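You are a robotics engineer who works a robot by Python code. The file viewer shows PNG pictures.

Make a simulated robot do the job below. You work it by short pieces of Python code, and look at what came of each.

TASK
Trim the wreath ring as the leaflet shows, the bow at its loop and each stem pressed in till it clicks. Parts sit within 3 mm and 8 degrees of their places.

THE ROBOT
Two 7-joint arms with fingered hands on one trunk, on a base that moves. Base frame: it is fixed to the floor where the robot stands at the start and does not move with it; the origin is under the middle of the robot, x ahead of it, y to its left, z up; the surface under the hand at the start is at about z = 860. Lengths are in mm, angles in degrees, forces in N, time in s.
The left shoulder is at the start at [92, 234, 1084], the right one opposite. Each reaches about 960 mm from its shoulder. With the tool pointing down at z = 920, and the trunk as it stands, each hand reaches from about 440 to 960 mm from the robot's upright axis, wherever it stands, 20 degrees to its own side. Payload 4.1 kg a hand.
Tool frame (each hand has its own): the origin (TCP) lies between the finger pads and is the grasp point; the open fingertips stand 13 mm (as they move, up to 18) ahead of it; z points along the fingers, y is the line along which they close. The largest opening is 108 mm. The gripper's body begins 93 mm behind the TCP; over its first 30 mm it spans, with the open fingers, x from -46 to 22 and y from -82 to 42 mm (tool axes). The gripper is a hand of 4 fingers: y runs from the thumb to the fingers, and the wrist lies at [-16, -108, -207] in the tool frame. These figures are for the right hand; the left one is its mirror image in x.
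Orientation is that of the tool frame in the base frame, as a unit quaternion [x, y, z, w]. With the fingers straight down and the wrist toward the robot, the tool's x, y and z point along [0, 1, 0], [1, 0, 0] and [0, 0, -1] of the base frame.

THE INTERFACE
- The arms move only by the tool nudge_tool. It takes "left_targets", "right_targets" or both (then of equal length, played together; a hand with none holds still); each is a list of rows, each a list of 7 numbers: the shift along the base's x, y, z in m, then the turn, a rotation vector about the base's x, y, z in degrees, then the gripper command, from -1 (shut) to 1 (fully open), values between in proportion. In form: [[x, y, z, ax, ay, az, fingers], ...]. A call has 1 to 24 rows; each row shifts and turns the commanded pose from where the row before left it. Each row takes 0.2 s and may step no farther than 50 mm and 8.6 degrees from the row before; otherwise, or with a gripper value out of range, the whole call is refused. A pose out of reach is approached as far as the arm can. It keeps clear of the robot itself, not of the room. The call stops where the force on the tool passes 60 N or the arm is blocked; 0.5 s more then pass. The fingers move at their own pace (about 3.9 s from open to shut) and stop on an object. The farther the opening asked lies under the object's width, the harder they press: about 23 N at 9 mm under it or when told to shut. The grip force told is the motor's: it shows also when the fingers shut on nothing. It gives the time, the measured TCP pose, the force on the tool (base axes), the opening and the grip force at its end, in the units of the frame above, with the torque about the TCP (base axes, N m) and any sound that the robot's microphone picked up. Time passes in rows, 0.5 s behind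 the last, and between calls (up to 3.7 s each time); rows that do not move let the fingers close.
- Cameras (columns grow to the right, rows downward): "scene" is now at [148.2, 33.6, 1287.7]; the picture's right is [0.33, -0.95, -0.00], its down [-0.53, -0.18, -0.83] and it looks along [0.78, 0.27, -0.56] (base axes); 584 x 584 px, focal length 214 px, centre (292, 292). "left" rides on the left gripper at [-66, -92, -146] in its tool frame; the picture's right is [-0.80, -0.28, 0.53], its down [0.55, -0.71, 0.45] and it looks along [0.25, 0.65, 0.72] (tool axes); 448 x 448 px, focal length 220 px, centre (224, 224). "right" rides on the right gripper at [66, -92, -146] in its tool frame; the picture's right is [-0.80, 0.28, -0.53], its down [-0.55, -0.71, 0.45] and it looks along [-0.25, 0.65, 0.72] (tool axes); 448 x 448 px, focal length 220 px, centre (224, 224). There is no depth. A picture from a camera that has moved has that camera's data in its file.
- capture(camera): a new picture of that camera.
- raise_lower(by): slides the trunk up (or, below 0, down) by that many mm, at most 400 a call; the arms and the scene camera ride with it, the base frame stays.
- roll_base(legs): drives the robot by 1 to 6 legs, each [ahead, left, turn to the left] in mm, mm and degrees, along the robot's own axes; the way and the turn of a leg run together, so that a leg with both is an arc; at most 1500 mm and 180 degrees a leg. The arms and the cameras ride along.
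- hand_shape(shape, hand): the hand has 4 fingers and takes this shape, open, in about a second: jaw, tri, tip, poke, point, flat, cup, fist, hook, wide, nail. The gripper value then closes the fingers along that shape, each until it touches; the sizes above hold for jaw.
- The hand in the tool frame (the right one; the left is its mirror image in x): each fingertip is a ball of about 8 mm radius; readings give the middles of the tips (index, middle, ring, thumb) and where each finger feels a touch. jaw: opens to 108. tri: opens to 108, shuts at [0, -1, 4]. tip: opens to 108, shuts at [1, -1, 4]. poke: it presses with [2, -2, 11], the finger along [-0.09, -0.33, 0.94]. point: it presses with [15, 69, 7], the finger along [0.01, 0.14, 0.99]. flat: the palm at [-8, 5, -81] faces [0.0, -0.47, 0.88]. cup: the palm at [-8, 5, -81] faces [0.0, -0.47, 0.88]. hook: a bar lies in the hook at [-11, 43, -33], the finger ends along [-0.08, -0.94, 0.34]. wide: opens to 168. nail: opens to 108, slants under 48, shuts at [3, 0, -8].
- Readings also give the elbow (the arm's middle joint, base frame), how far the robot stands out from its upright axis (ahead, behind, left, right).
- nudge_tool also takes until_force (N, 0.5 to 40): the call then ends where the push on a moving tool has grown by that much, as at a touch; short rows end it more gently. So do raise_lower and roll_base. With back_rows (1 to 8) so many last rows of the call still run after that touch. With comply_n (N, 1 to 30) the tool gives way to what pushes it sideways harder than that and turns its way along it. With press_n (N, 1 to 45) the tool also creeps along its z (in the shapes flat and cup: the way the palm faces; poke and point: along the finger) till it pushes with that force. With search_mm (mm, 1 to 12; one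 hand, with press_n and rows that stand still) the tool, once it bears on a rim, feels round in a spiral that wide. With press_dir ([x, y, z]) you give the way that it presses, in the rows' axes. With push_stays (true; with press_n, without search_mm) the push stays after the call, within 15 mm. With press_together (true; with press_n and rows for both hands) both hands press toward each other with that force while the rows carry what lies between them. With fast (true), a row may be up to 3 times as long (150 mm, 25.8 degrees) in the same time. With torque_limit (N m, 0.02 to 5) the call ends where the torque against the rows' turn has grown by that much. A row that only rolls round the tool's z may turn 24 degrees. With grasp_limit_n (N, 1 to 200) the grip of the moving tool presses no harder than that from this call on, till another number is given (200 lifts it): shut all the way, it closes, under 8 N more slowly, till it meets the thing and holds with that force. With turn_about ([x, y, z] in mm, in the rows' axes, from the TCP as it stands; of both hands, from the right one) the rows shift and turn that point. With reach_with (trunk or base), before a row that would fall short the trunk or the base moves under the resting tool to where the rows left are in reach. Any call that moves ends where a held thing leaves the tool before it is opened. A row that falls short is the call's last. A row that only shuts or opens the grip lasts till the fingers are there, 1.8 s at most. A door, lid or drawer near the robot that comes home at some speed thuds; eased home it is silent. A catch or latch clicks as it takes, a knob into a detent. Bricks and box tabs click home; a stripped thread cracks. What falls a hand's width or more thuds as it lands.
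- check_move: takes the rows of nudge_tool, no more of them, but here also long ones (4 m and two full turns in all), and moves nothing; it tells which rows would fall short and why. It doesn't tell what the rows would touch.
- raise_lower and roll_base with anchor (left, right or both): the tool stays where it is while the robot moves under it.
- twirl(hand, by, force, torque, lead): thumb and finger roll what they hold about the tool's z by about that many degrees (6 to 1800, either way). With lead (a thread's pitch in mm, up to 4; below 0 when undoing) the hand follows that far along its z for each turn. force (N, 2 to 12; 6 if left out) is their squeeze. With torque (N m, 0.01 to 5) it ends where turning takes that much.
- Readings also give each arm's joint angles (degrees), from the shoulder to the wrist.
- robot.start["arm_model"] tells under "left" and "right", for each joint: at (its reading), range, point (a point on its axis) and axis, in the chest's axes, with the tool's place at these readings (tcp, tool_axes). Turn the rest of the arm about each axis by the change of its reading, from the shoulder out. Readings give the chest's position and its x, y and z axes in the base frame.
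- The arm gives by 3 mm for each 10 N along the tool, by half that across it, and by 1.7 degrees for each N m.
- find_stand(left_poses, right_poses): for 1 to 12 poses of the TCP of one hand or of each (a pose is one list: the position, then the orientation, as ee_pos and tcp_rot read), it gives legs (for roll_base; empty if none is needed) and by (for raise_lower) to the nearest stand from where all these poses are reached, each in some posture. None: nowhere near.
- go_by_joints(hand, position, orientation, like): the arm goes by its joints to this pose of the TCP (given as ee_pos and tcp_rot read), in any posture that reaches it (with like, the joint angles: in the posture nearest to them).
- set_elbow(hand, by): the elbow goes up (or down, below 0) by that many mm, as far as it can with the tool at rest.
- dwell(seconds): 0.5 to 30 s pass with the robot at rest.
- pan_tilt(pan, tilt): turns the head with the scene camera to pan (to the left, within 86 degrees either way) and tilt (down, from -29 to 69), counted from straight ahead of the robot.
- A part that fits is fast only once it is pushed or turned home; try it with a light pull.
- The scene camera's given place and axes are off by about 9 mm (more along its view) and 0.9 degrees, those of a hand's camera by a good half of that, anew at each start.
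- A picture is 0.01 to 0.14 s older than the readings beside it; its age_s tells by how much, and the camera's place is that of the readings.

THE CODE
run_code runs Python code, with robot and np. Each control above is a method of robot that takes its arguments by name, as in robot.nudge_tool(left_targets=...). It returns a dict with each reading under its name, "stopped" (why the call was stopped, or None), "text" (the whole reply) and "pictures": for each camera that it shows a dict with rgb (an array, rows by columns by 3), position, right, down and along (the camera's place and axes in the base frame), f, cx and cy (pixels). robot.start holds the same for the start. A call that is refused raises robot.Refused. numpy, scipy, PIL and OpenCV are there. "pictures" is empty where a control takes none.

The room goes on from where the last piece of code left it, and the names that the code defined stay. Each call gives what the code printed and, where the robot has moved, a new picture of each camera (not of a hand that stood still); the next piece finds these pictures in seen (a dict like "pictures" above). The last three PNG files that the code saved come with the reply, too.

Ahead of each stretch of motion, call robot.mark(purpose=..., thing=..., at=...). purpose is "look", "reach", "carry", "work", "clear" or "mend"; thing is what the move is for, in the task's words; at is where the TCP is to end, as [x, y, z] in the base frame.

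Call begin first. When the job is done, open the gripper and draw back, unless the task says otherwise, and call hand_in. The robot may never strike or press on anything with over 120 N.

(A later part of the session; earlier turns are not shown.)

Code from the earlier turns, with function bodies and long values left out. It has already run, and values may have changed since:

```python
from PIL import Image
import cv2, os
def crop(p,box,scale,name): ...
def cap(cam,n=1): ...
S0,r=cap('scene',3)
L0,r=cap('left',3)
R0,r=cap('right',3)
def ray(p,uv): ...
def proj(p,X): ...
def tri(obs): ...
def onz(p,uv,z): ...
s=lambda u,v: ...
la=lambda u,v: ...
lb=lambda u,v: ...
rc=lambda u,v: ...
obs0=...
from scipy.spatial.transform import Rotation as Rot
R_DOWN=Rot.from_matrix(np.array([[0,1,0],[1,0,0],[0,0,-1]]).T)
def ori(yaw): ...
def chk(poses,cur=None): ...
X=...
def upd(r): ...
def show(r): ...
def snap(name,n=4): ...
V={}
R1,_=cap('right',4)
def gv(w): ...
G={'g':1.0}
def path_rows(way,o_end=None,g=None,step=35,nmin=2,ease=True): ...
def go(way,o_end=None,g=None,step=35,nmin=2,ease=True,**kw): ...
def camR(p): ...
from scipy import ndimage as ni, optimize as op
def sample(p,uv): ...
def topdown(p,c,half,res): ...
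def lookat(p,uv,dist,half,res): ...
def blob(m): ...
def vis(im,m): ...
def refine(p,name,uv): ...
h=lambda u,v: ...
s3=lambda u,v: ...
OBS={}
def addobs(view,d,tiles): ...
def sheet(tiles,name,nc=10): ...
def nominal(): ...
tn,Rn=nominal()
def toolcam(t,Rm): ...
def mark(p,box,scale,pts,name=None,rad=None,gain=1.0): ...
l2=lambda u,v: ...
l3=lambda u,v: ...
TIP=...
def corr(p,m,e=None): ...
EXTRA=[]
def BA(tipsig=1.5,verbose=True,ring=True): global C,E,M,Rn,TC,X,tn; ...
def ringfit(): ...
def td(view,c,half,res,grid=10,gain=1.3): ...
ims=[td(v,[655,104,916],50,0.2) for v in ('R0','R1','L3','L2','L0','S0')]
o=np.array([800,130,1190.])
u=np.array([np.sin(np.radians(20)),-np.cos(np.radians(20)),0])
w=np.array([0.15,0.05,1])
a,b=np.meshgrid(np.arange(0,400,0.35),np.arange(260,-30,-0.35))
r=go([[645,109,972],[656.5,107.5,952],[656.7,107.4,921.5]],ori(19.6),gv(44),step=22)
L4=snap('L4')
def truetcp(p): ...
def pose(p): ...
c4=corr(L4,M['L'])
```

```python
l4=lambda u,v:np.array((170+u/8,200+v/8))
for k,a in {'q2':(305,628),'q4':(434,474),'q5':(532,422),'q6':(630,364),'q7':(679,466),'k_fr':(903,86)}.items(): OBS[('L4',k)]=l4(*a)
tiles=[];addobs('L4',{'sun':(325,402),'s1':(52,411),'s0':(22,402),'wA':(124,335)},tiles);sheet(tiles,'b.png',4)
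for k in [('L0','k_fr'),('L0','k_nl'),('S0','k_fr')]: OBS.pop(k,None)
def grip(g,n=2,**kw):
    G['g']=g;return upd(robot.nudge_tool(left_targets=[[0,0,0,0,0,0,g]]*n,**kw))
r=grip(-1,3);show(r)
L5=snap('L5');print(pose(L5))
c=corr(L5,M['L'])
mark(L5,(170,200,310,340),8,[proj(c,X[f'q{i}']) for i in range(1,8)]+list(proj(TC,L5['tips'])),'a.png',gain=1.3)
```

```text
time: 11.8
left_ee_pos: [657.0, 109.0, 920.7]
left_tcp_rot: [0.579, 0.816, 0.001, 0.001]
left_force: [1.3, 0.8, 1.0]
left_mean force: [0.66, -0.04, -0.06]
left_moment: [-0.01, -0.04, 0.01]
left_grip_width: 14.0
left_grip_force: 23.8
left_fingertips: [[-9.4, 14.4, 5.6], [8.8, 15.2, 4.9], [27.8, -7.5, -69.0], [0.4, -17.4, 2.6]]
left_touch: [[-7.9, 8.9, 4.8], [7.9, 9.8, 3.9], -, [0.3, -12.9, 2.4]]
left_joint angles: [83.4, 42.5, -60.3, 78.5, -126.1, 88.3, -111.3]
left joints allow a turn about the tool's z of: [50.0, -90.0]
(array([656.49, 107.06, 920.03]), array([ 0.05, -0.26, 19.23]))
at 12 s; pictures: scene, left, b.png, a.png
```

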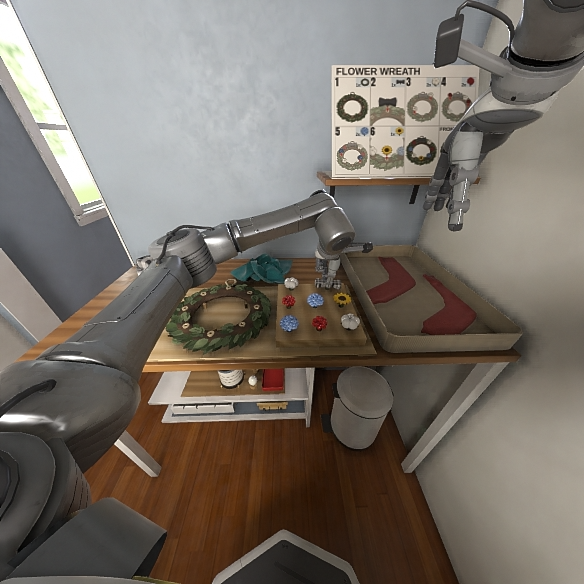

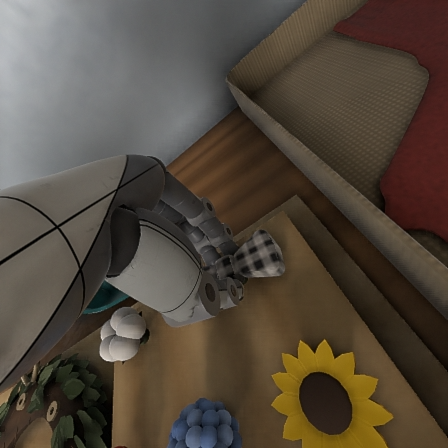

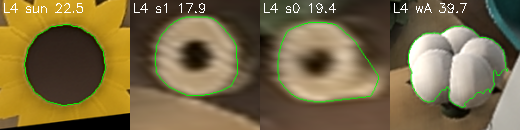

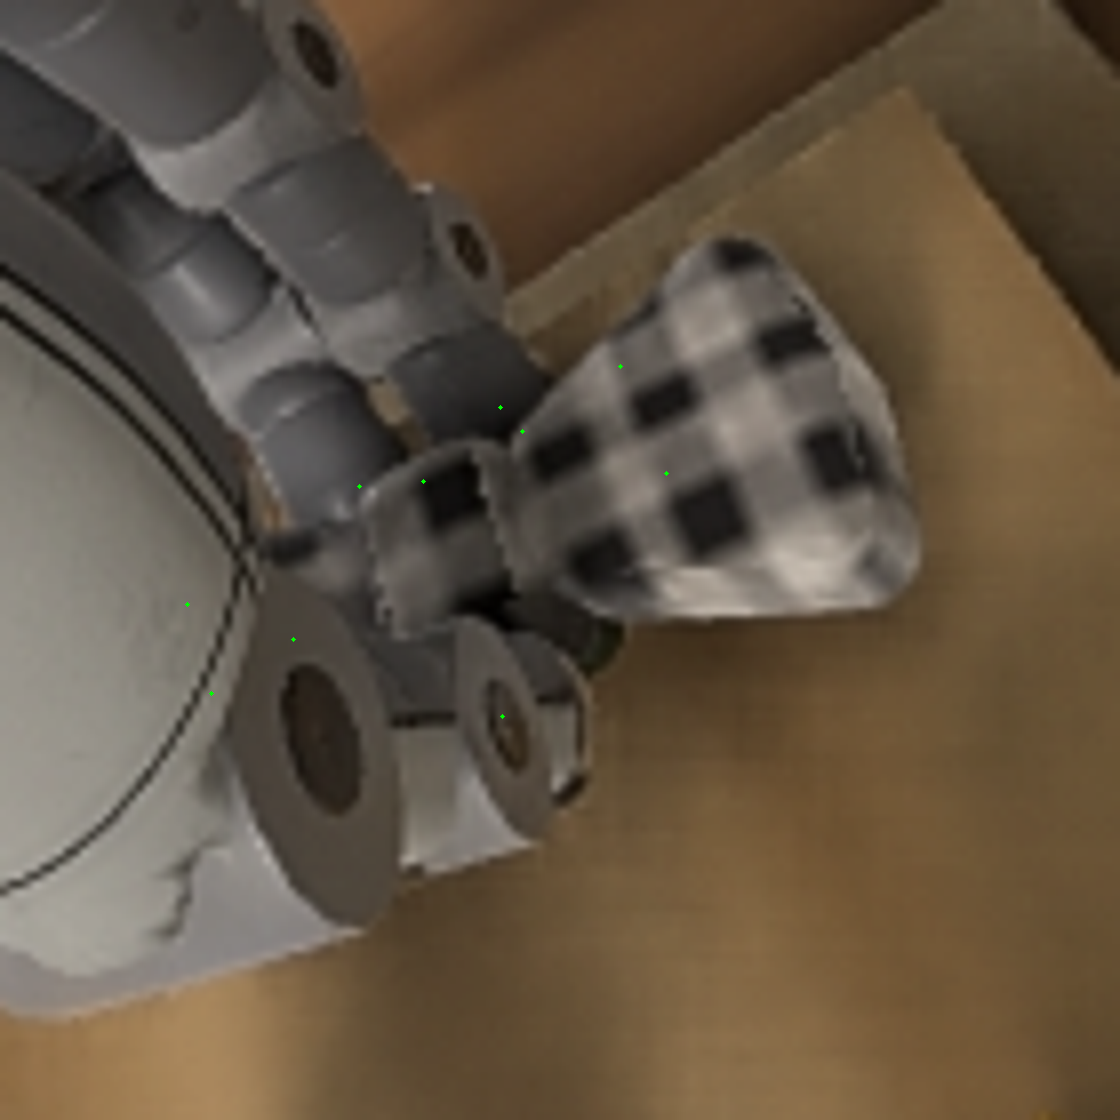

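```python
OBS.pop(('L4','wA'));OBS.pop(('L4','s0'))
robot.mark(purpose='carry',thing='bow',at=[549,418,926])
def rel(rows,**kw):
    return upd(robot.nudge_tool(left_targets=[[float(a)/1000 for a in r[:3]]+[float(a) for a in (r[3:] or [0,0,0])]+[G['g']] for r in rows],**kw))
r=rel([[0,0,d] for d in (5,8,10,12,14,12)]);show(r)
L6=snap('L6');S6,_=cap('scene',2);R6,_=cap('right',4);print(pose(L6))
mark(L6,(170,200,310,340),8,list(proj(TC,L6['tips']))+[proj(TC,[0,-1,z]) for z in (10,20,30,40,50)],'a.png',gain=1.5)
crop(S6,(295,230,365,300),12,'b.png')
crop(R6,(0,80,200,280),4,'c.png')
```

```text
time: 13.5
left_ee_pos: [656.7, 108.6, 981.0]
left_tcp_rot: [0.579, 0.816, 0.001, 0.001]
left_force: [-0.5, 0.2, -1.2]
left_moment: [-0.01, 0.07, -0.01]
left_grip_width: 12.6
left_grip_force: 23.2
left_fingertips: [[-9.4, 14.4, 5.6], [8.8, 15.2, 4.9], [28.3, -4.0, -71.1], [0.7, -19.0, 3.8]]
left_touch: [[-8.9, 8.8, 6.2], [8.0, 9.6, 3.9], -, [-0.2, -13.2, 2.8]]
left_joint angles: [87.4, 43.0, -57.4, 76.4, -123.7, 92.3, -114.8]
left joints allow a turn about the tool's z of: [50.0, -80.0]
(array([655.75, 107.78, 981.64]), array([ 0.02, -0.1 , 19.34]))
at 14 s; pictures: scene, left, a.png, b.png, c.png
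```

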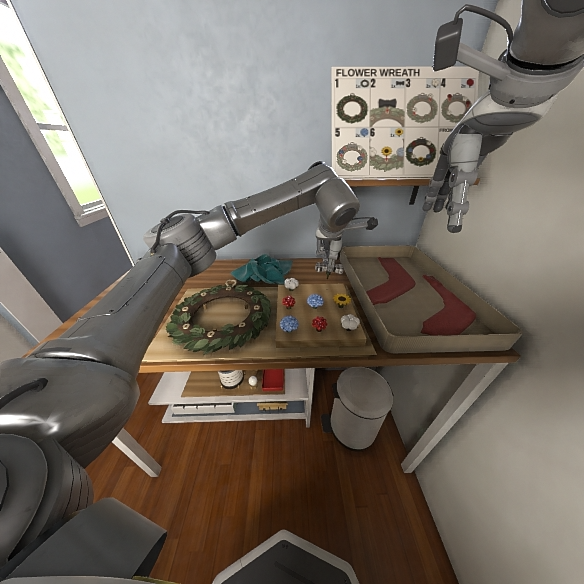

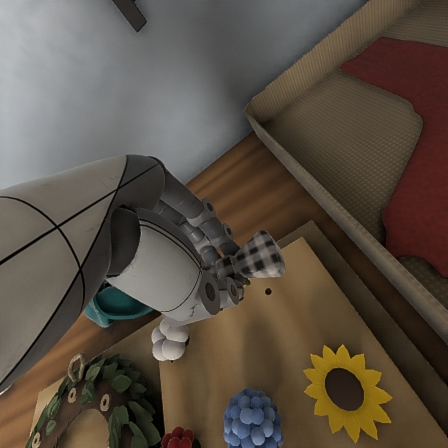

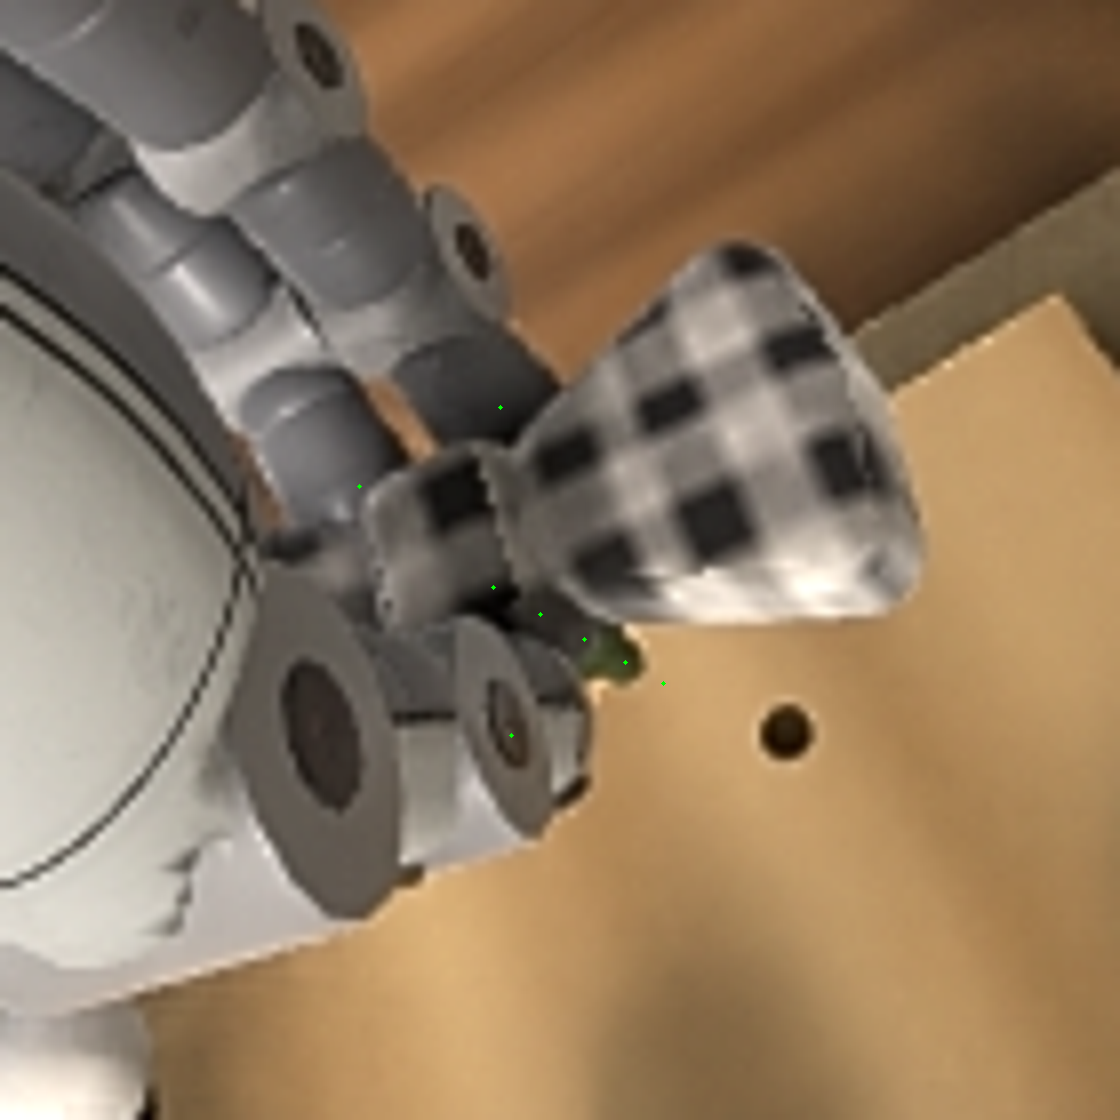

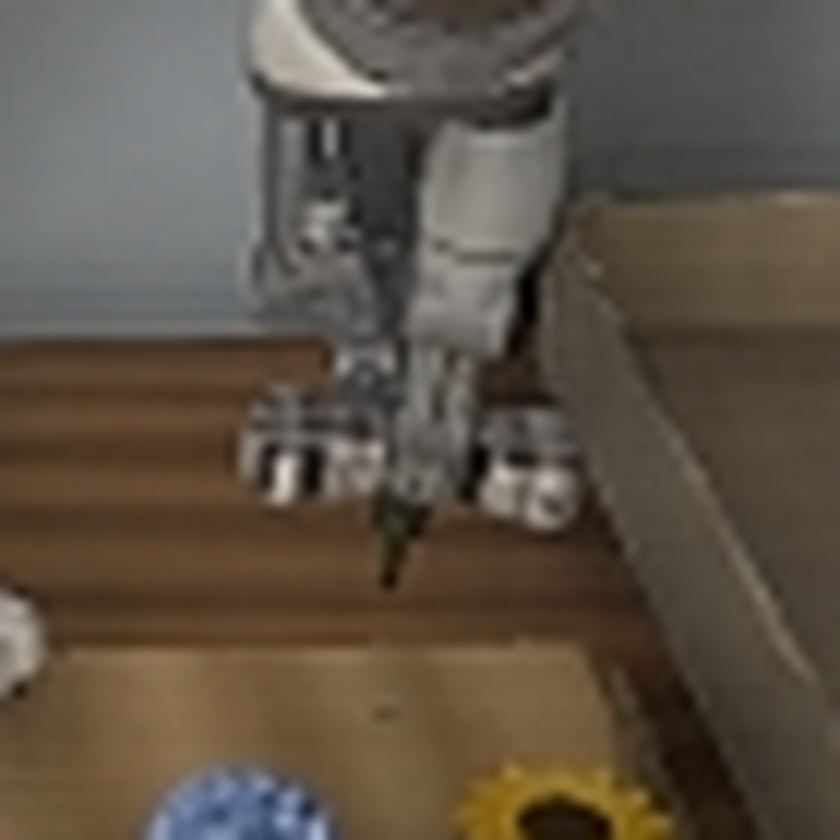

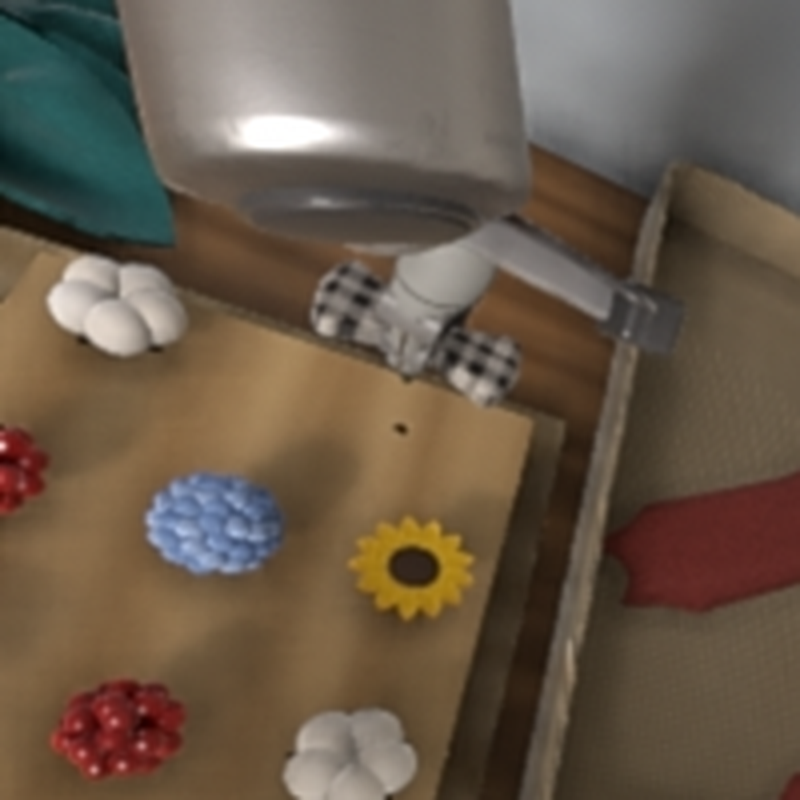

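```python
V.update(S6=S6,R6=R6)
for k,(a,b) in {'q8':((1025,477),(805,396)),'q9':((972,396),(748,291)),'q10':((843,583),(585,528)),'q11':((925,340),(692,220)),'q12':((574,605),(280,555))}.items():
    OBS[('L3',k)]=l3(*a);OBS[('L4',k)]=l4(*b)
def darkc(p,uv,rad):
    for it in range(3):
        a=np.arange(-rad,rad+.01,0.1);A,B=np.meshgrid(a,a);U=np.stack([uv[0]+A,uv[1]+B],-1)
        g=sample(p,U)[...,0];rr=np.hypot(A,B);bg=np.median(g[(rr>rad*.8)&(rr<rad)]);w=np.clip(bg-g-0.25*(bg-g.min()),0,None)*(rr<rad)
        uv=(U*w[...,None]).sum((0,1))/w.sum()
    return uv
OBS[('L6','qh_bow')]=darkc(L6,l4(787,731),6);OBS[('S6','qh_bow')]=darkc(S6,(295+385/12,230+712/12),3);OBS[('R6','qh_bow')]=darkc(R6,(401/4,80+429/4),4)
OBS[('L6','k_fr')]=l4(1056,294);OBS[('R6','k_fr')]=np.array((532/4,80+421/4))
def auto(view,ks,tiles):
    c=corr(V[view],M[view[0]]);addobs(view,{k:proj(c,X[k]) for k in ks},tiles)
tiles=[];auto('L6',['sun','s0','s1'],tiles);auto('S6',['s1','s2','s4','s5','s6','s7','rA','rB','bA','bB','sun'],tiles);auto('R6',['sun','bB','rB'],tiles);sheet(tiles,'b.png',8)
BA();ringfit()
print('tip',tri([(C['L6'],l4(617,657)),(C['S6'],(295+390/12,230+583/12))]),tri([(C['L6'],l4(617,657)),(C['S6'],(295+390/12,230+583/12)),(C['R6'],(406/4,80+376/4))]))
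crop(R6,(72,138,138,190),16,'c.png')
crop(R1,(70,155,136,207),16,'a.png')
```

```text
rms 0.4566501062399394
L [-0.91  0.81  3.63 -0.25 -0.12 -0.24] [0.69 0.75 2.72 0.13 0.09 0.13]
R [ 2.41  8.19 -2.23 -0.46  0.2  -0.18] [2.4  2.67 2.74 0.27 0.26 0.24]
S [ 0.59 -1.92 -9.66 -0.21 -0.28  0.47] [1.9  1.91 3.   0.18 0.17 0.15]
bA [432.55 161.91 919.9 ] [1.7  1.31 2.17] S0:0.3 L0:0.1 L1:0.1 L2:0.1 S1:0.1 S6:0.1
bB [549.25 122.24 919.01] [1.64 1.37 2.07] S0:0.1 L0:0.3 L1:0.1 L2:0.1 S1:0.2 R1:0.2 S6:0.2 R6:0.4
d_fr [749.65  51.35 860.37] [10.44  2.54 14.82] L3:0.0 R0:0.0
d_nr [450.13 -60.   869.22] [1.92 1.76 3.12] S0:0.1 R0:0.1
k_fl [626.34 271.89 899.82] [4.08 2.07 4.81] L2:0.1 S0:0.2 L0:0.2
k_fr [707.64  59.56 899.87] [2.06 1.51 2.9 ] L3:0.6 L2:0.6 R0:1.0 L4:0.5 L6:0.6 R6:0.3
k_nl [387.41 179.72 900.2 ] [1.77 1.49 3.21] L2:0.1 S0:0.2
k_nr [468.24 -30.37 893.66] [1.86 1.68 3.01] S0:0.2 R0:0.1
q1 [644.78 131.32 924.61] [1.58 1.45 2.18] L3:0.0 L2:0.0
q10 [653.61  89.98 922.8 ] [2.05 2.01 3.68] L3:0.1 L4:0.1
q11 [684.46  77.17 921.1 ] [3.17 2.15 4.77] L3:0.0 L4:0.0
q12 [657.34 124.72 924.56] [1.88 2.19 3.14] L3:0.1 L4:0.1
q2 [648.74 120.98 924.72] [1.48 1.45 2.03] L3:0.2 L2:0.2 L4:0.1
q3 [654.62 135.14 924.92] [1.61 1.47 2.21] L3:0.1 L2:0.1
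q4 [661.92 105.62 924.89] [1.52 1.45 2.08] L3:0.1 L2:0.1 L4:0.1
q5 [664.58  94.04 925.25] [1.54 1.45 2.12] L3:0.1 L2:0.1 L4:0.1
q6 [668.69  83.53 924.48] [1.58 1.45 2.16] L3:0.4 L2:0.0 L4:0.2
q7 [657.23  79.53 923.93] [1.55 1.44 2.15] L3:0.3 L2:0.2 L4:0.1
q8 [662.11  67.33 921.94] [2.67 1.97 4.78] L3:0.1 L4:0.1
q9 [676.23  72.94 918.74] [3.06 2.11 4.99] L3:0.2 L4:0.1
qh_bow [655.   105.14 899.2 ] [1.59 1.58 2.63] L6:0.2 S6:1.3 R6:0.3
rA [520.72 195.03 920.09] [1.52 1.3  1.8 ] S0:0.2 L0:0.2 L1:0.1 L2:0.1 L3:0.1 S1:0.2 S6:0.0
rB [460.06  89.16 918.56] [1.61 1.4  1.96] S0:0.1 L0:0.2 L1:0.2 L2:0.1 S1:0.0 R1:0.4 S6:0.0 R6:0.4
s0 [548.92 418.58 902.12] [1.46 1.16 1.74] S0:0.3 L0:0.2 L1:0.0 L3:0.2 L6:0.0
s1 [546.55 338.98 902.01] [1.44 1.15 1.72] S0:0.0 L0:0.2 L1:0.3 L2:0.3 L3:0.1 S1:0.3 L4:0.2 L6:0.1 S6:0.1
s2 [487.92 283.9  902.02] [1.5  1.17 1.74] S0:0.1 L0:0.0 L1:0.1 L2:0.1 S1:0.3 S6:0.2
s3 [407.93 286.92 902.05] [1.6  1.19 1.74] S0:0.0 L0:0.1 L1:0.1
s4 [353.01 345.59 902.06] [1.64 1.18 1.73] S0:0.2 L0:0.0 L1:0.1 L2:0.1 S1:0.3 S6:0.2
s5 [355.52 426.09 902.06] [1.67 1.3  1.74] S0:0.1 L2:0.1 S1:0.2 S6:0.1
s6 [414.28 480.72 902.07] [1.66 1.37 1.74] S0:0.0 L2:0.1 S1:0.1 S6:0.0
s7 [493.83 477.42 902.02] [1.56 1.36 1.74] S0:0.1 L3:0.1 S1:0.2 S6:0.3
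sun [576.57  49.19 924.35] [1.52 1.38 1.85] S0:0.2 L0:0.2 R0:0.1 L1:0.2 L2:0.2 L3:0.2 S1:0.1 R1:0.2 L4:0.1 L6:0.2 S6:0.1 R6:0.3
wA [614.63 219.53 920.75] [2.55 1.67 3.32] L0:0.1 L1:0.0 L2:0.2 R1:0.1
wB [487.54  16.15 921.04] [1.79 1.55 2.5 ] S0:0.1 R0:0.2 L1:0.2 S1:0.1 R1:0.3
centre [451.   382.28 902.05] radii [104.44 104.9  105.07 104.63 104.63 105.05 105.07 104.34] angles [20.34 20.63 20.57 20.7  20.52 20.35 20.45 20.76]
tip (array([656.03, 109.83, 937.71]), [0.9, 0.9]) (array([656.64, 110.08, 937.85]), [0.8, 1.3, 1.1])
at 14 s; pictures: b.png, c.png, a.png
```

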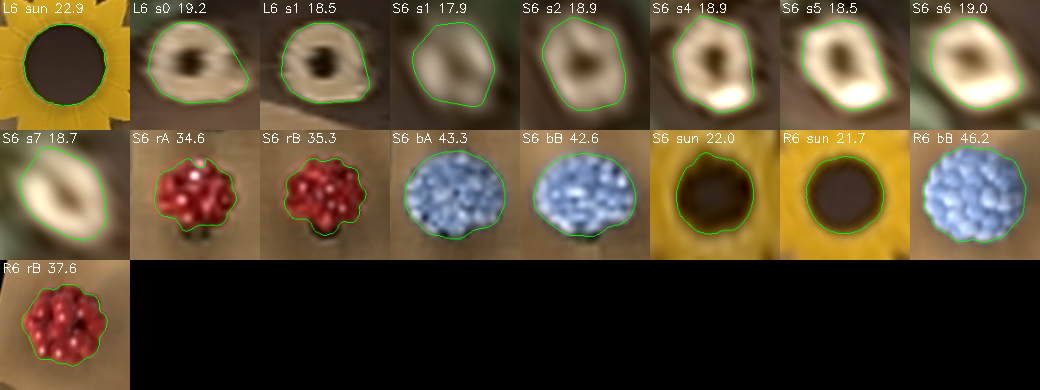

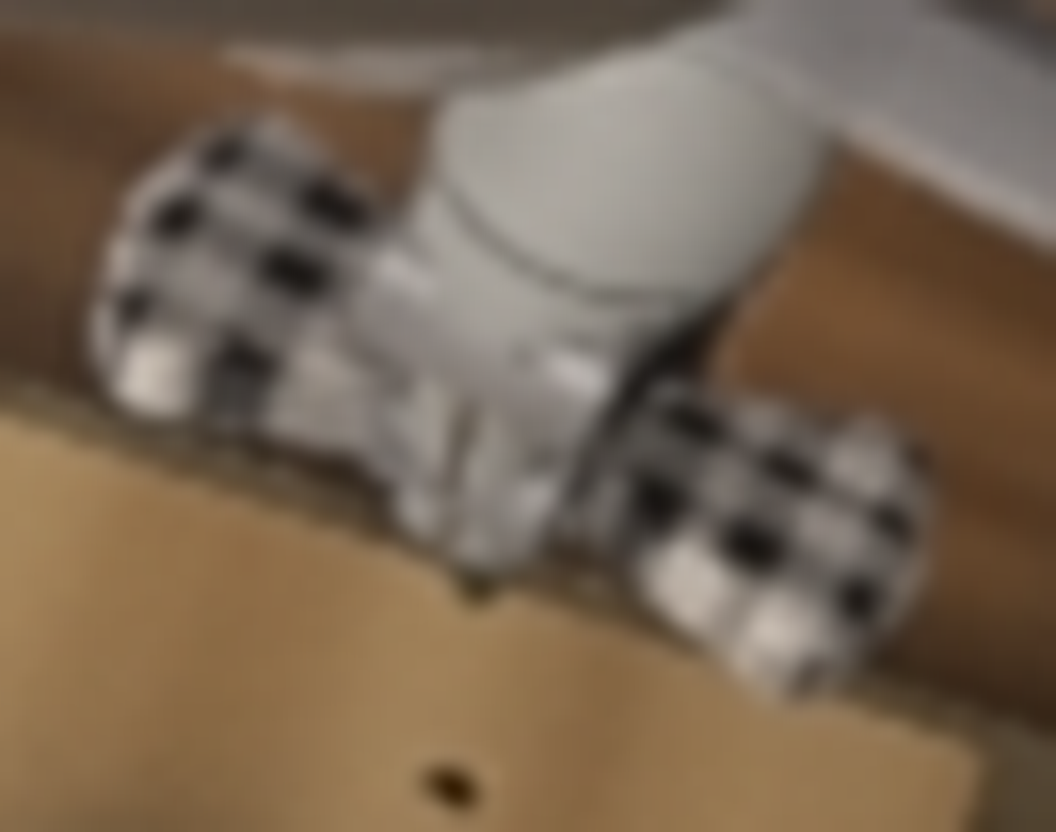

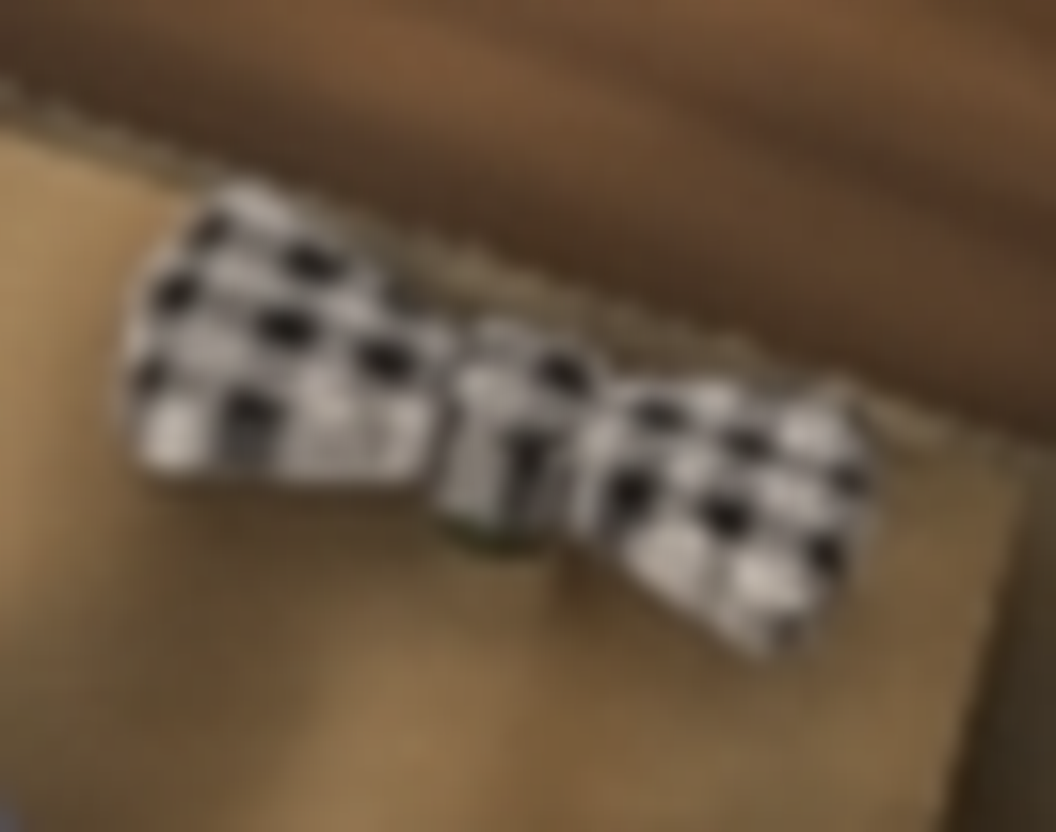

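```python
r1=lambda u,v:np.array((70+u/16,155+v/16));r6=lambda u,v:np.array((72+u/16,138+v/16))
for k,a in {'q3':(314,263),'q1':(286,327),'q2':(385,360),'q4':(564,373),'q5':(660,414),'q6':(744,442),'q7':(726,516),'q8':(823,552),'q9':(848,481),'q10':(631,492),'q13':(175,294),'q14':(208,233)}.items(): OBS[('R1',k)]=r1(*a)
OBS[('L3','q13')]=l3(449,754);OBS[('L3','q14')]=l3(431,680);OBS[('L2','q13')]=l2(502,780);OBS[('L2','q14')]=l2(473,757)
OBS.pop(('S6','qh_bow'))
BA(verbose=False)
print({k:X[k] for k in ('qh_bow','q13','q14','q8','q9','q1','q7','q3','q6')})
fl={'q4':(456,493),'q5':(565,455),'q6':(668,406),'q7':(716,523),'q8':(843,467),'q9':(797,348),'q10':(606,565),'q12':(295,546)}
fr={'q3':(335,207),'q1':(294,270),'q13':(178,216),'q14':(223,155),'q5':(692,420),'q6':(788,466),'q7':(752,545),'q8':(859,599),'q9':(890,521),'q10':(657,500)}
c0=np.array([656.3,106.5,917.])
def res(x):
    T=lambda P:Rot.from_rotvec(np.radians(x[3:])).apply(P-c0)+c0+x[:3]
    return np.concatenate([proj(C['L6'],T(X[k]))-l4(*a) for k,a in fl.items()]+[proj(C['R6'],T(X[k]))-r6(*a) for k,a in fr.items()])/0.25
so=op.least_squares(res,[0,0,60,0,0,0]);print(so.x,np.sqrt(np.diag(np.linalg.inv(so.jac.T@so.jac))),np.sqrt(np.mean(so.fun**2)))
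Rb=Rot.from_rotvec(np.radians(so.x[3:]));T=lambda P:Rb.apply(P-c0)+c0+so.x[:3]
print('knot',T(c0),'tip by model',T(c0+[0,0,-40]))
tip=tri([(C['L6'],l4(620,659)),(C['S6'],(295+390/12,230+583/12)),(C['R6'],r6(478,587))]);print(tip)
t6,Rt6=truetcp(L6);print('tip in tool',Rt6.T@(tip[0]-t6),'knot in tool',Rt6.T@(T(c0)-t6))
print('tip back in start pose',Rb.inv().apply(tip[0]-c0-so.x[:3])+c0)
ims=[td(v,[655,105,899],30,0.12,5,gain=2) for v in ('L4','L3','L2','L6','R1','R6')]
Image.fromarray(np.vstack([np.hstack(ims[:3]),np.hstack(ims[3:])])).save('a.png')
```

```text
rms 0.4186918802233552
L [-0.92  0.9   3.9  -0.23 -0.12 -0.24] [0.69 0.74 2.7  0.13 0.09 0.13]
R [ 2.99  8.37 -2.32 -0.38  0.12 -0.21] [2.39 2.58 2.69 0.24 0.25 0.22]
S [-0.1  -2.02 -9.56 -0.21 -0.21  0.46] [1.89 1.92 2.99 0.18 0.17 0.15]
{'qh_bow': array([655.97, 106.45, 896.52]), 'q13': array([640.79, 142.97, 924.29]), 'q14': array([651.69, 146.33, 923.66]), 'q8': array([662.44,  67.65, 921.34]), 'q9': array([675.6 ,  72.63, 919.84]), 'q1': array([644.86, 131.37, 924.58]), 'q7': array([657.23,  79.56, 923.99]), 'q3': array([654.74, 135.11, 924.93]), 'q6': array([668.73,  83.66, 924.4 ])}
[-2.6  -1.11 61.26  2.68 -0.63 -6.78] [0.27 0.21 0.39 0.5  1.04 0.3 ] 1.147484493418854
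knot [653.7  105.39 978.26] tip by model [654.25 107.23 938.31]
(array([656.17, 109.54, 937.95]), [0.8, 1.0, 0.6])
tip in tool [ 0.98  0.43 43.79] knot in tool [-2.12 -3.21  3.48]
tip back in start pose [657.92 109.   876.52]
at 14 s; pictures: a.png
```

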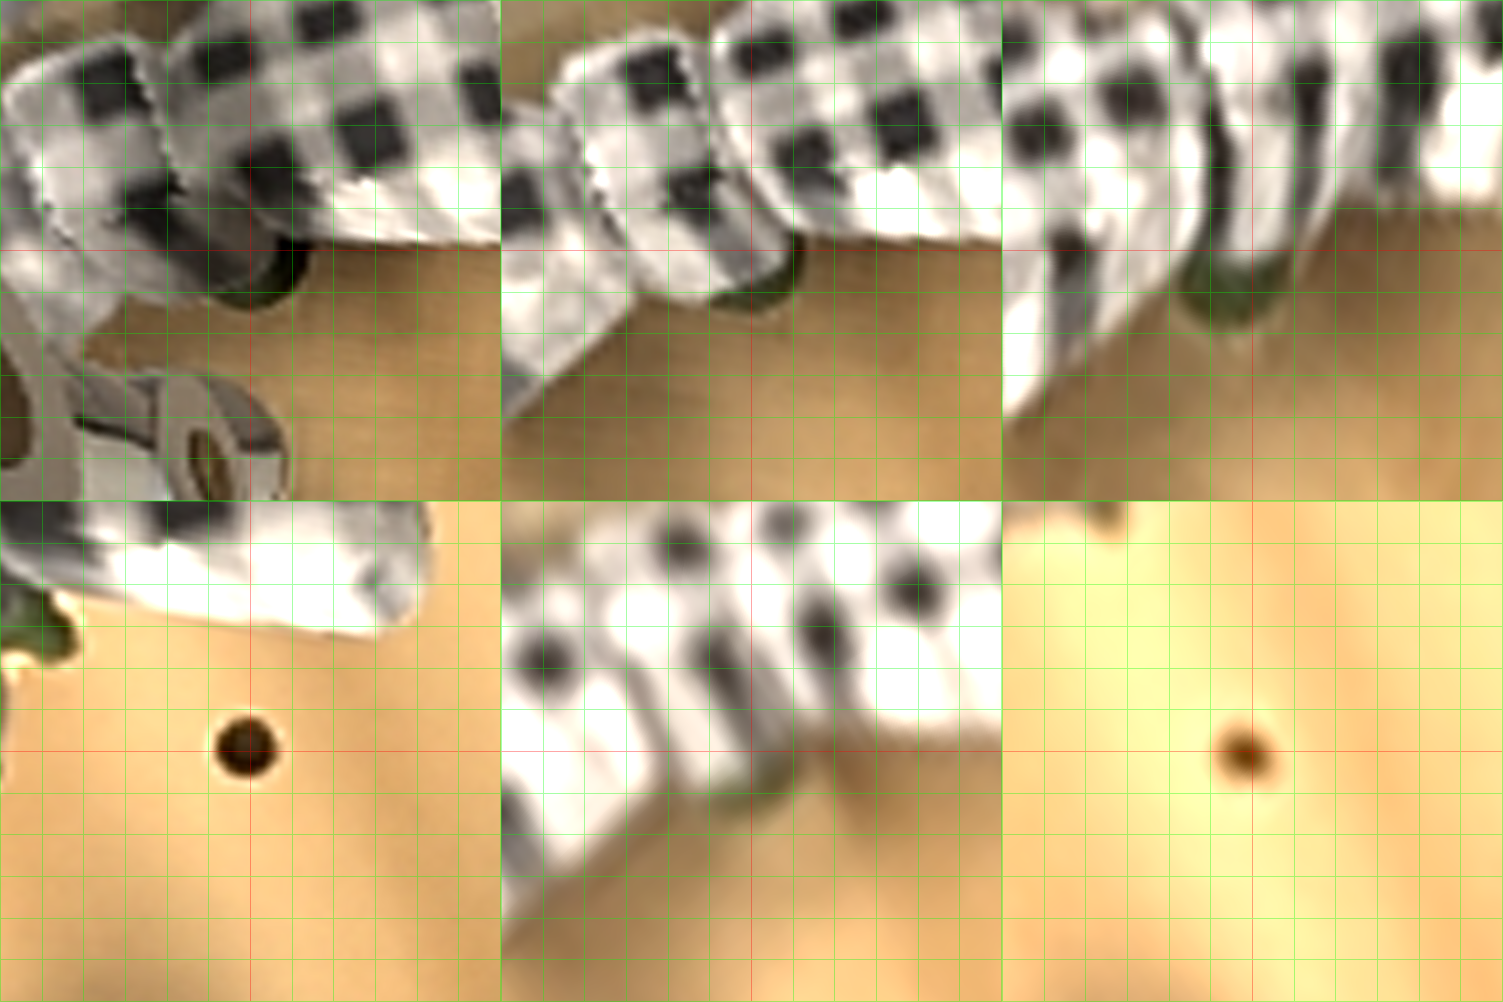

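```python
# start rows from the pose that the hand camera's data give (less noisy than the TCP reading)
def cur():
    p=robot.capture(camera='left')['pictures']['left'];t,Rt=truetcp(p);return t,Rot.from_matrix(Rt)
def path_rows(way,o_end=None,g=None,step=35,nmin=2,ease=True,start=None,gspan=None):
    p0,q0=start or cur()
    W=np.array([p0]+[np.array(w,float) for w in way])
    d=np.r_[0,np.cumsum(np.linalg.norm(np.diff(W,axis=0),axis=1))]
    rv=np.zeros(3) if o_end is None else np.degrees((o_end*q0.inv()).as_rotvec())
    n=int(min(24,max(nmin,np.ceil(1.3*d[-1]/step),np.ceil(1.3*np.linalg.norm(rv)/7))))
    t=np.linspace(0,1,n+1)
    if ease: t=0.3*t+0.7*(3*t*t-2*t**3)
    Pp=np.stack([np.interp(t*d[-1],d,W[:,i]) for i in range(3)],1)
    if g is not None: G['g']=g
    return [[float(a) for a in (*((Pp[i+1]-Pp[i])/1000),*(rv*(t[i+1]-t[i])),G['g'])] for i in range(n)]
tipT=np.array([0.3,-0.5,42.3])
oB=Rot.from_euler('z',7.9,degrees=True)*Rot.from_rotvec(np.radians([-3.5,1.5,0]))*Rot.from_matrix(Rt6)
tg=X['s0']+[0,0,9]-oB.apply(tipT);print(tg)
r=go([[645,140,994],[615,225,998],[570,360,985],[tg[0]+3,tg[1]-8,970],tg],oB,step=38);show(r)
L7=snap('L7');S7,_=cap('scene',2);V['S7']=S7;print(pose(L7))
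c=corr(L7,M['L'])
mark(L7,(200,235,290,325),12,[proj(TC,tipT),proj(c,X['s0']),proj(c,X['s0']+[0,0,9])],'a.png',gain=1.5)
crop(S7,(195,255,265,325),12,'b.png')
```

```text
[550.41 421.22 953.21]
time: 17.2
left_ee_pos: [550.3, 421.0, 953.2]
left_tcp_rot: [0.521, 0.853, -0.031, 0.009]
left_force: [-0.7, -0.8, 0.4]
left_moment: [-0.03, -0.04, 0.01]
left_grip_width: 13.0
left_grip_force: 22.7
left_fingertips: [[-9.4, 14.4, 5.6], [11.4, 13.9, 3.7], [28.3, -4.0, -71.1], [0.7, -19.0, 3.8]]
left_touch: [[-9.0, 8.9, 6.1], [10.9, 9.7, 4.0], -, [-0.6, -12.5, 2.0]]
left_joint angles: [65.3, 84.3, -49.4, 94.2, -108.8, 78.1, -125.1]
left joints allow a turn about the tool's z of: [30.0, -140.0]
(array([550.35, 421.97, 953.71]), array([-2.67,  2.54, 27.29]))
at 17 s; pictures: scene, left, a.png, b.png
```

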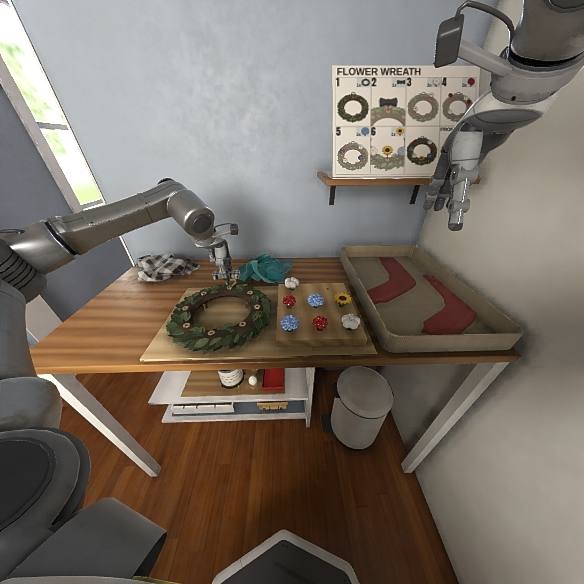

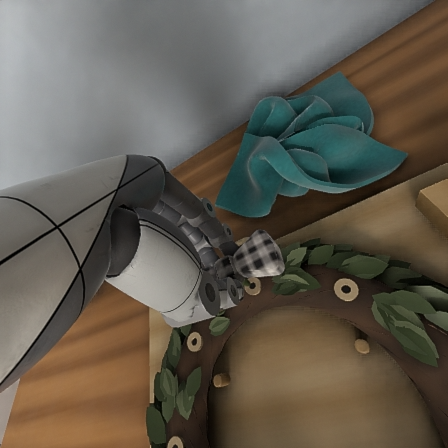

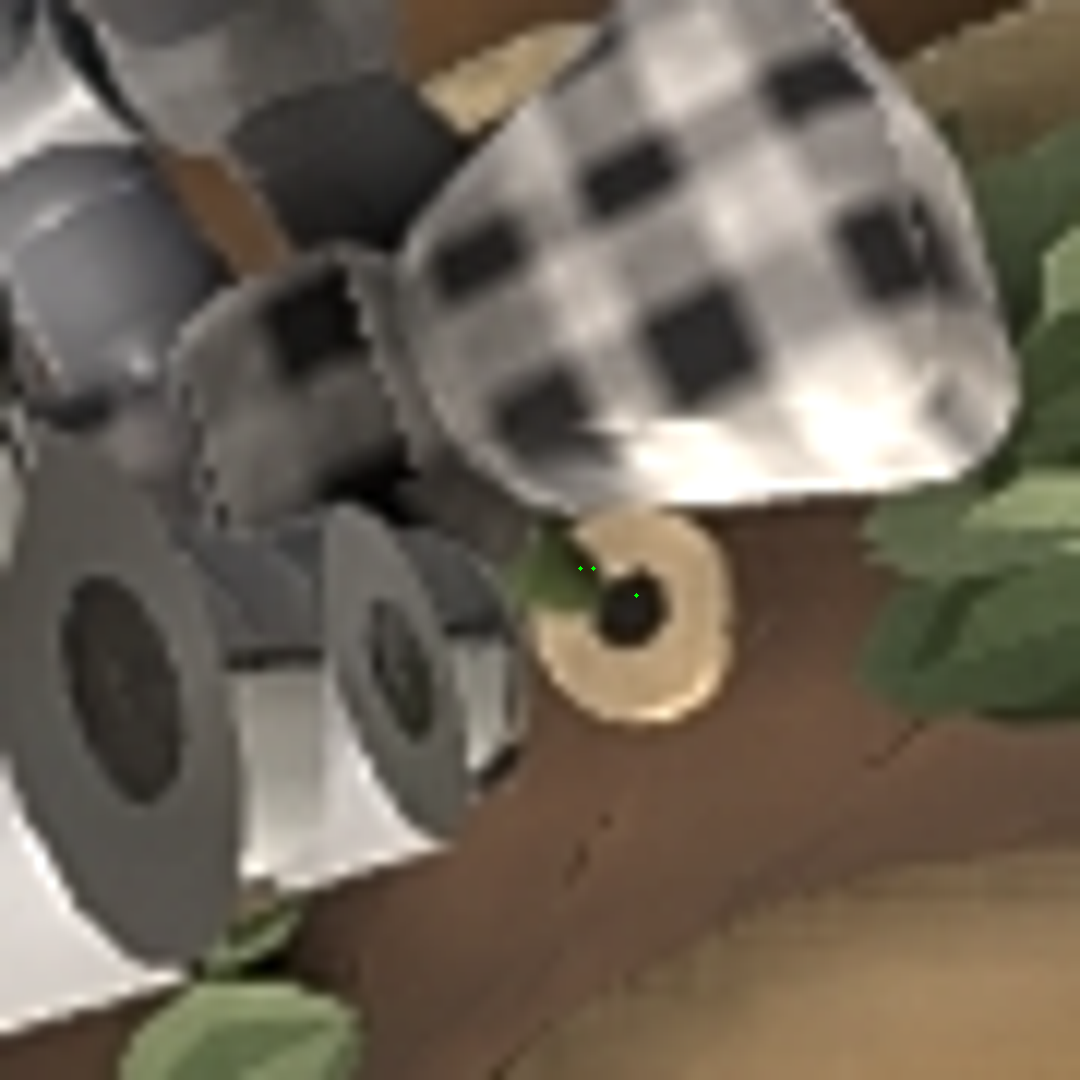

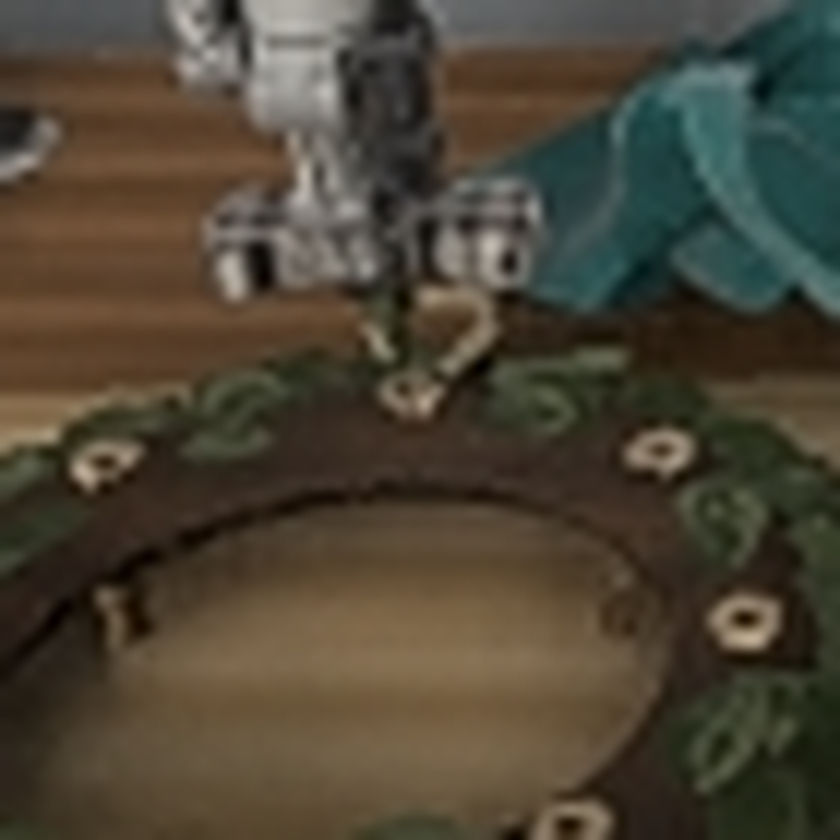

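```python
def holec(p,uv,z=902):
    for it in range(3):
        im,W=topdown(p,onz(p,uv,z),7,0.1);g=im[...,0];c=g.shape[0]//2
        rr=np.hypot(*np.meshgrid(np.arange(g.shape[0])-c,np.arange(g.shape[0])-c))*0.1
        bg=np.median(g[(rr>5)&(rr<6.5)]);lo=g[rr<3].min();w=np.clip((bg-g)/(bg-lo)-0.3,0,0.4)*(rr<5.2)
        uv=proj(p,(W*w[...,None]).sum((0,1))/w.sum())
    return uv
for (v,k) in list(OBS):
    if v[0]=='L' and k[0]=='s' and k!='sun': OBS[(v,k)]=holec(C[v],OBS[(v,k)])
c=corr(L7,M['L'])
for k in ('s1','s7'): OBS[('L7',k)]=holec(c,proj(c,X[k]))
OBS[('L7','s0')]=np.array((200+632/12,235+610/12))
OBS[('L3','s2')]=holec(C['L3'],proj(C['L3'],X['s2']));OBS[('L4','s0')]=holec(C['L4'],proj(C['L4'],X['s0']));OBS[('L0','s5')]=holec(C['L0'],proj(C['L0'],X['s5']))
def ringcon(M,X,tc):
    Sx=np.array([X[f's{i}'][:2] for i in range(8)]);z=(Sx-Sx.mean(0))@[1,1j]*np.exp(1j*np.radians(45*np.arange(8)));d=z-z.mean()
    return np.r_[d.real,d.imag]/0.2
EXTRA[:]=[ringcon]
BA(verbose=False);ringfit()
for k in ['s0','s1','s7','qh_bow','sun']: print(k,X[k],' '.join(f'{v}:{np.linalg.norm(proj(C[v],X[k])-OBS[(v,kk)]):.1f}' for v,kk in OBS if kk==k))
l7=lambda u,v:np.array((200+u/12,235+v/12))
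f7={'q4':(315,322),'q5':(478,259),'q6':(630,177),'q7':(700,345),'q8':(893,250),'q9':(817,87),'q10':(543,414),'q12':(75,408)}
so6=op.least_squares(res,[0,0,60,0,0,0]);print(so6.x)
t6,Rt6=truetcp(L6);t7,Rt7=truetcp(L7)
Rb=Rot.from_rotvec(np.radians(so6.x[3:]));Rp=Rot.from_matrix(Rt7@Rt6.T)*Rb;kp=Rt7@Rt6.T@(c0+so6.x[:3]-t6)+t7
tip0=np.array([0,0,-39.5])
def res7(x):
    T=lambda P:(Rot.from_rotvec(np.radians(x[3:]))*Rp).apply(P-c0)+kp+x[:3]
    return np.r_[np.concatenate([proj(C['L7'],T(X[k]))-l7(*a) for k,a in f7.items()])/0.25,(proj(C['L7'],T(c0+tip0))-l7(570,578))/0.5,x[:3]/1.0,x[3:]/3]
so=op.least_squares(res7,np.zeros(6));print(so.x,np.sqrt(np.mean(so.fun**2)))
Rn7=Rot.from_rotvec(np.radians(so.x[3:]))*Rp;print('bow rot',np.degrees(Rn7.as_rotvec()),'knot',kp+so.x[:3],'tip',Rn7.apply(tip0)+kp+so.x[:3])
```

```text
rms 0.43171936908587377
L [-0.89  0.33  1.97 -0.31 -0.01 -0.45] [0.65 0.63 2.09 0.1  0.07 0.07]
R [ 4.34  9.24 -3.46 -0.3   0.17 -0.33] [2.34 2.46 2.32 0.24 0.25 0.21]
S [  1.69  -1.16 -11.73  -0.13  -0.28   0.3 ] [1.64 1.83 2.2  0.16 0.14 0.1 ]
centre [449.79 380.69 902.41] radii [104.96 105.07 104.95 104.9  104.9  105.01 104.95 104.82] angles [20.67 20.73 20.74 20.75 20.69 20.71 20.71 20.83]
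s0 [548.   417.74 902.39] S0:0.3 L0:0.2 L1:0.1 L3:0.2 L6:0.0 L7:0.1 L4:0.0
s1 [545.57 337.51 902.35] S0:0.1 L0:0.1 L1:0.2 L2:0.2 L3:0.1 S1:0.2 L4:0.2 L6:0.1 S6:0.1 L7:0.0
s7 [492.71 476.32 902.38] S0:0.2 L3:0.4 S1:0.2 S6:0.2 L7:0.1
qh_bow [655.12 104.91 897.87] L6:0.0 R6:0.1
sun [576.02  47.72 925.61] S0:0.1 L0:0.2 R0:0.1 L1:0.2 L2:0.2 L3:0.2 S1:0.1 R1:0.2 L4:0.1 L6:0.2 S6:0.1 R6:0.2
[-2.5  -1.05 61.44  2.52 -0.74 -6.87]
[ 0.85  1.12 -1.29  1.35  0.94  2.9 ] 1.2196360171533607
bow rot [0.36 1.48 4.03] knot [549.35 419.6  949.36] tip [548.32 419.81 909.87]
at 17 s; pictures: none, as the robot has not moved
```

```python
robot.mark(purpose='work',thing='bow',at=[549,419,926])
r=rel([[-0.2,-1.2,-2,0,-0.5,-1.5],[-0.1,-0.8,-2,0,-0.4,-1.2]]+[[0,0,-2.5]]*11,until_force=5,turn_about=[-2,-2,-43]);show(r)
L8=snap('L8');print(pose(L8))
mark(L8,(200,235,290,325),12,[proj(corr(L8,M['L']),X['s0'])],'a.png',gain=1.5)
```

```text
time: 18.9
left_ee_pos: [549.7, 419.8, 946.8]
left_tcp_rot: [0.539, 0.842, -0.027, 0.017]
left_force: [-0.5, 0.4, 2.2]
left_moment: [0.02, -0.02, -0.01]
left_grip_width: 13.7
left_grip_force: 23.6
left_fingertips: [[-10.5, 12.3, 4.5], [9.5, 14.2, 3.6], [28.3, -4.0, -71.1], [0.7, -19.0, 3.8]]
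left_touch: [[-11.8, 8.1, 5.1], [10.5, 10.0, 3.6], -, [-0.1, -12.5, 1.6]]
left_joint angles: [63.7, 85.0, -49.1, 95.2, -108.5, 74.9, -126.5]
left joints allow a turn about the tool's z of: [30.0, -160.0]
stopped in row 6 (left hand): the force on the tool changed by as much as was asked; the commanded pose now lies on the row's line, as far along as the tool got
(array([550.26, 420.51, 946.03]), array([-3.25,  1.76, 24.82]))
at 19 s; pictures: scene, left, a.png
```

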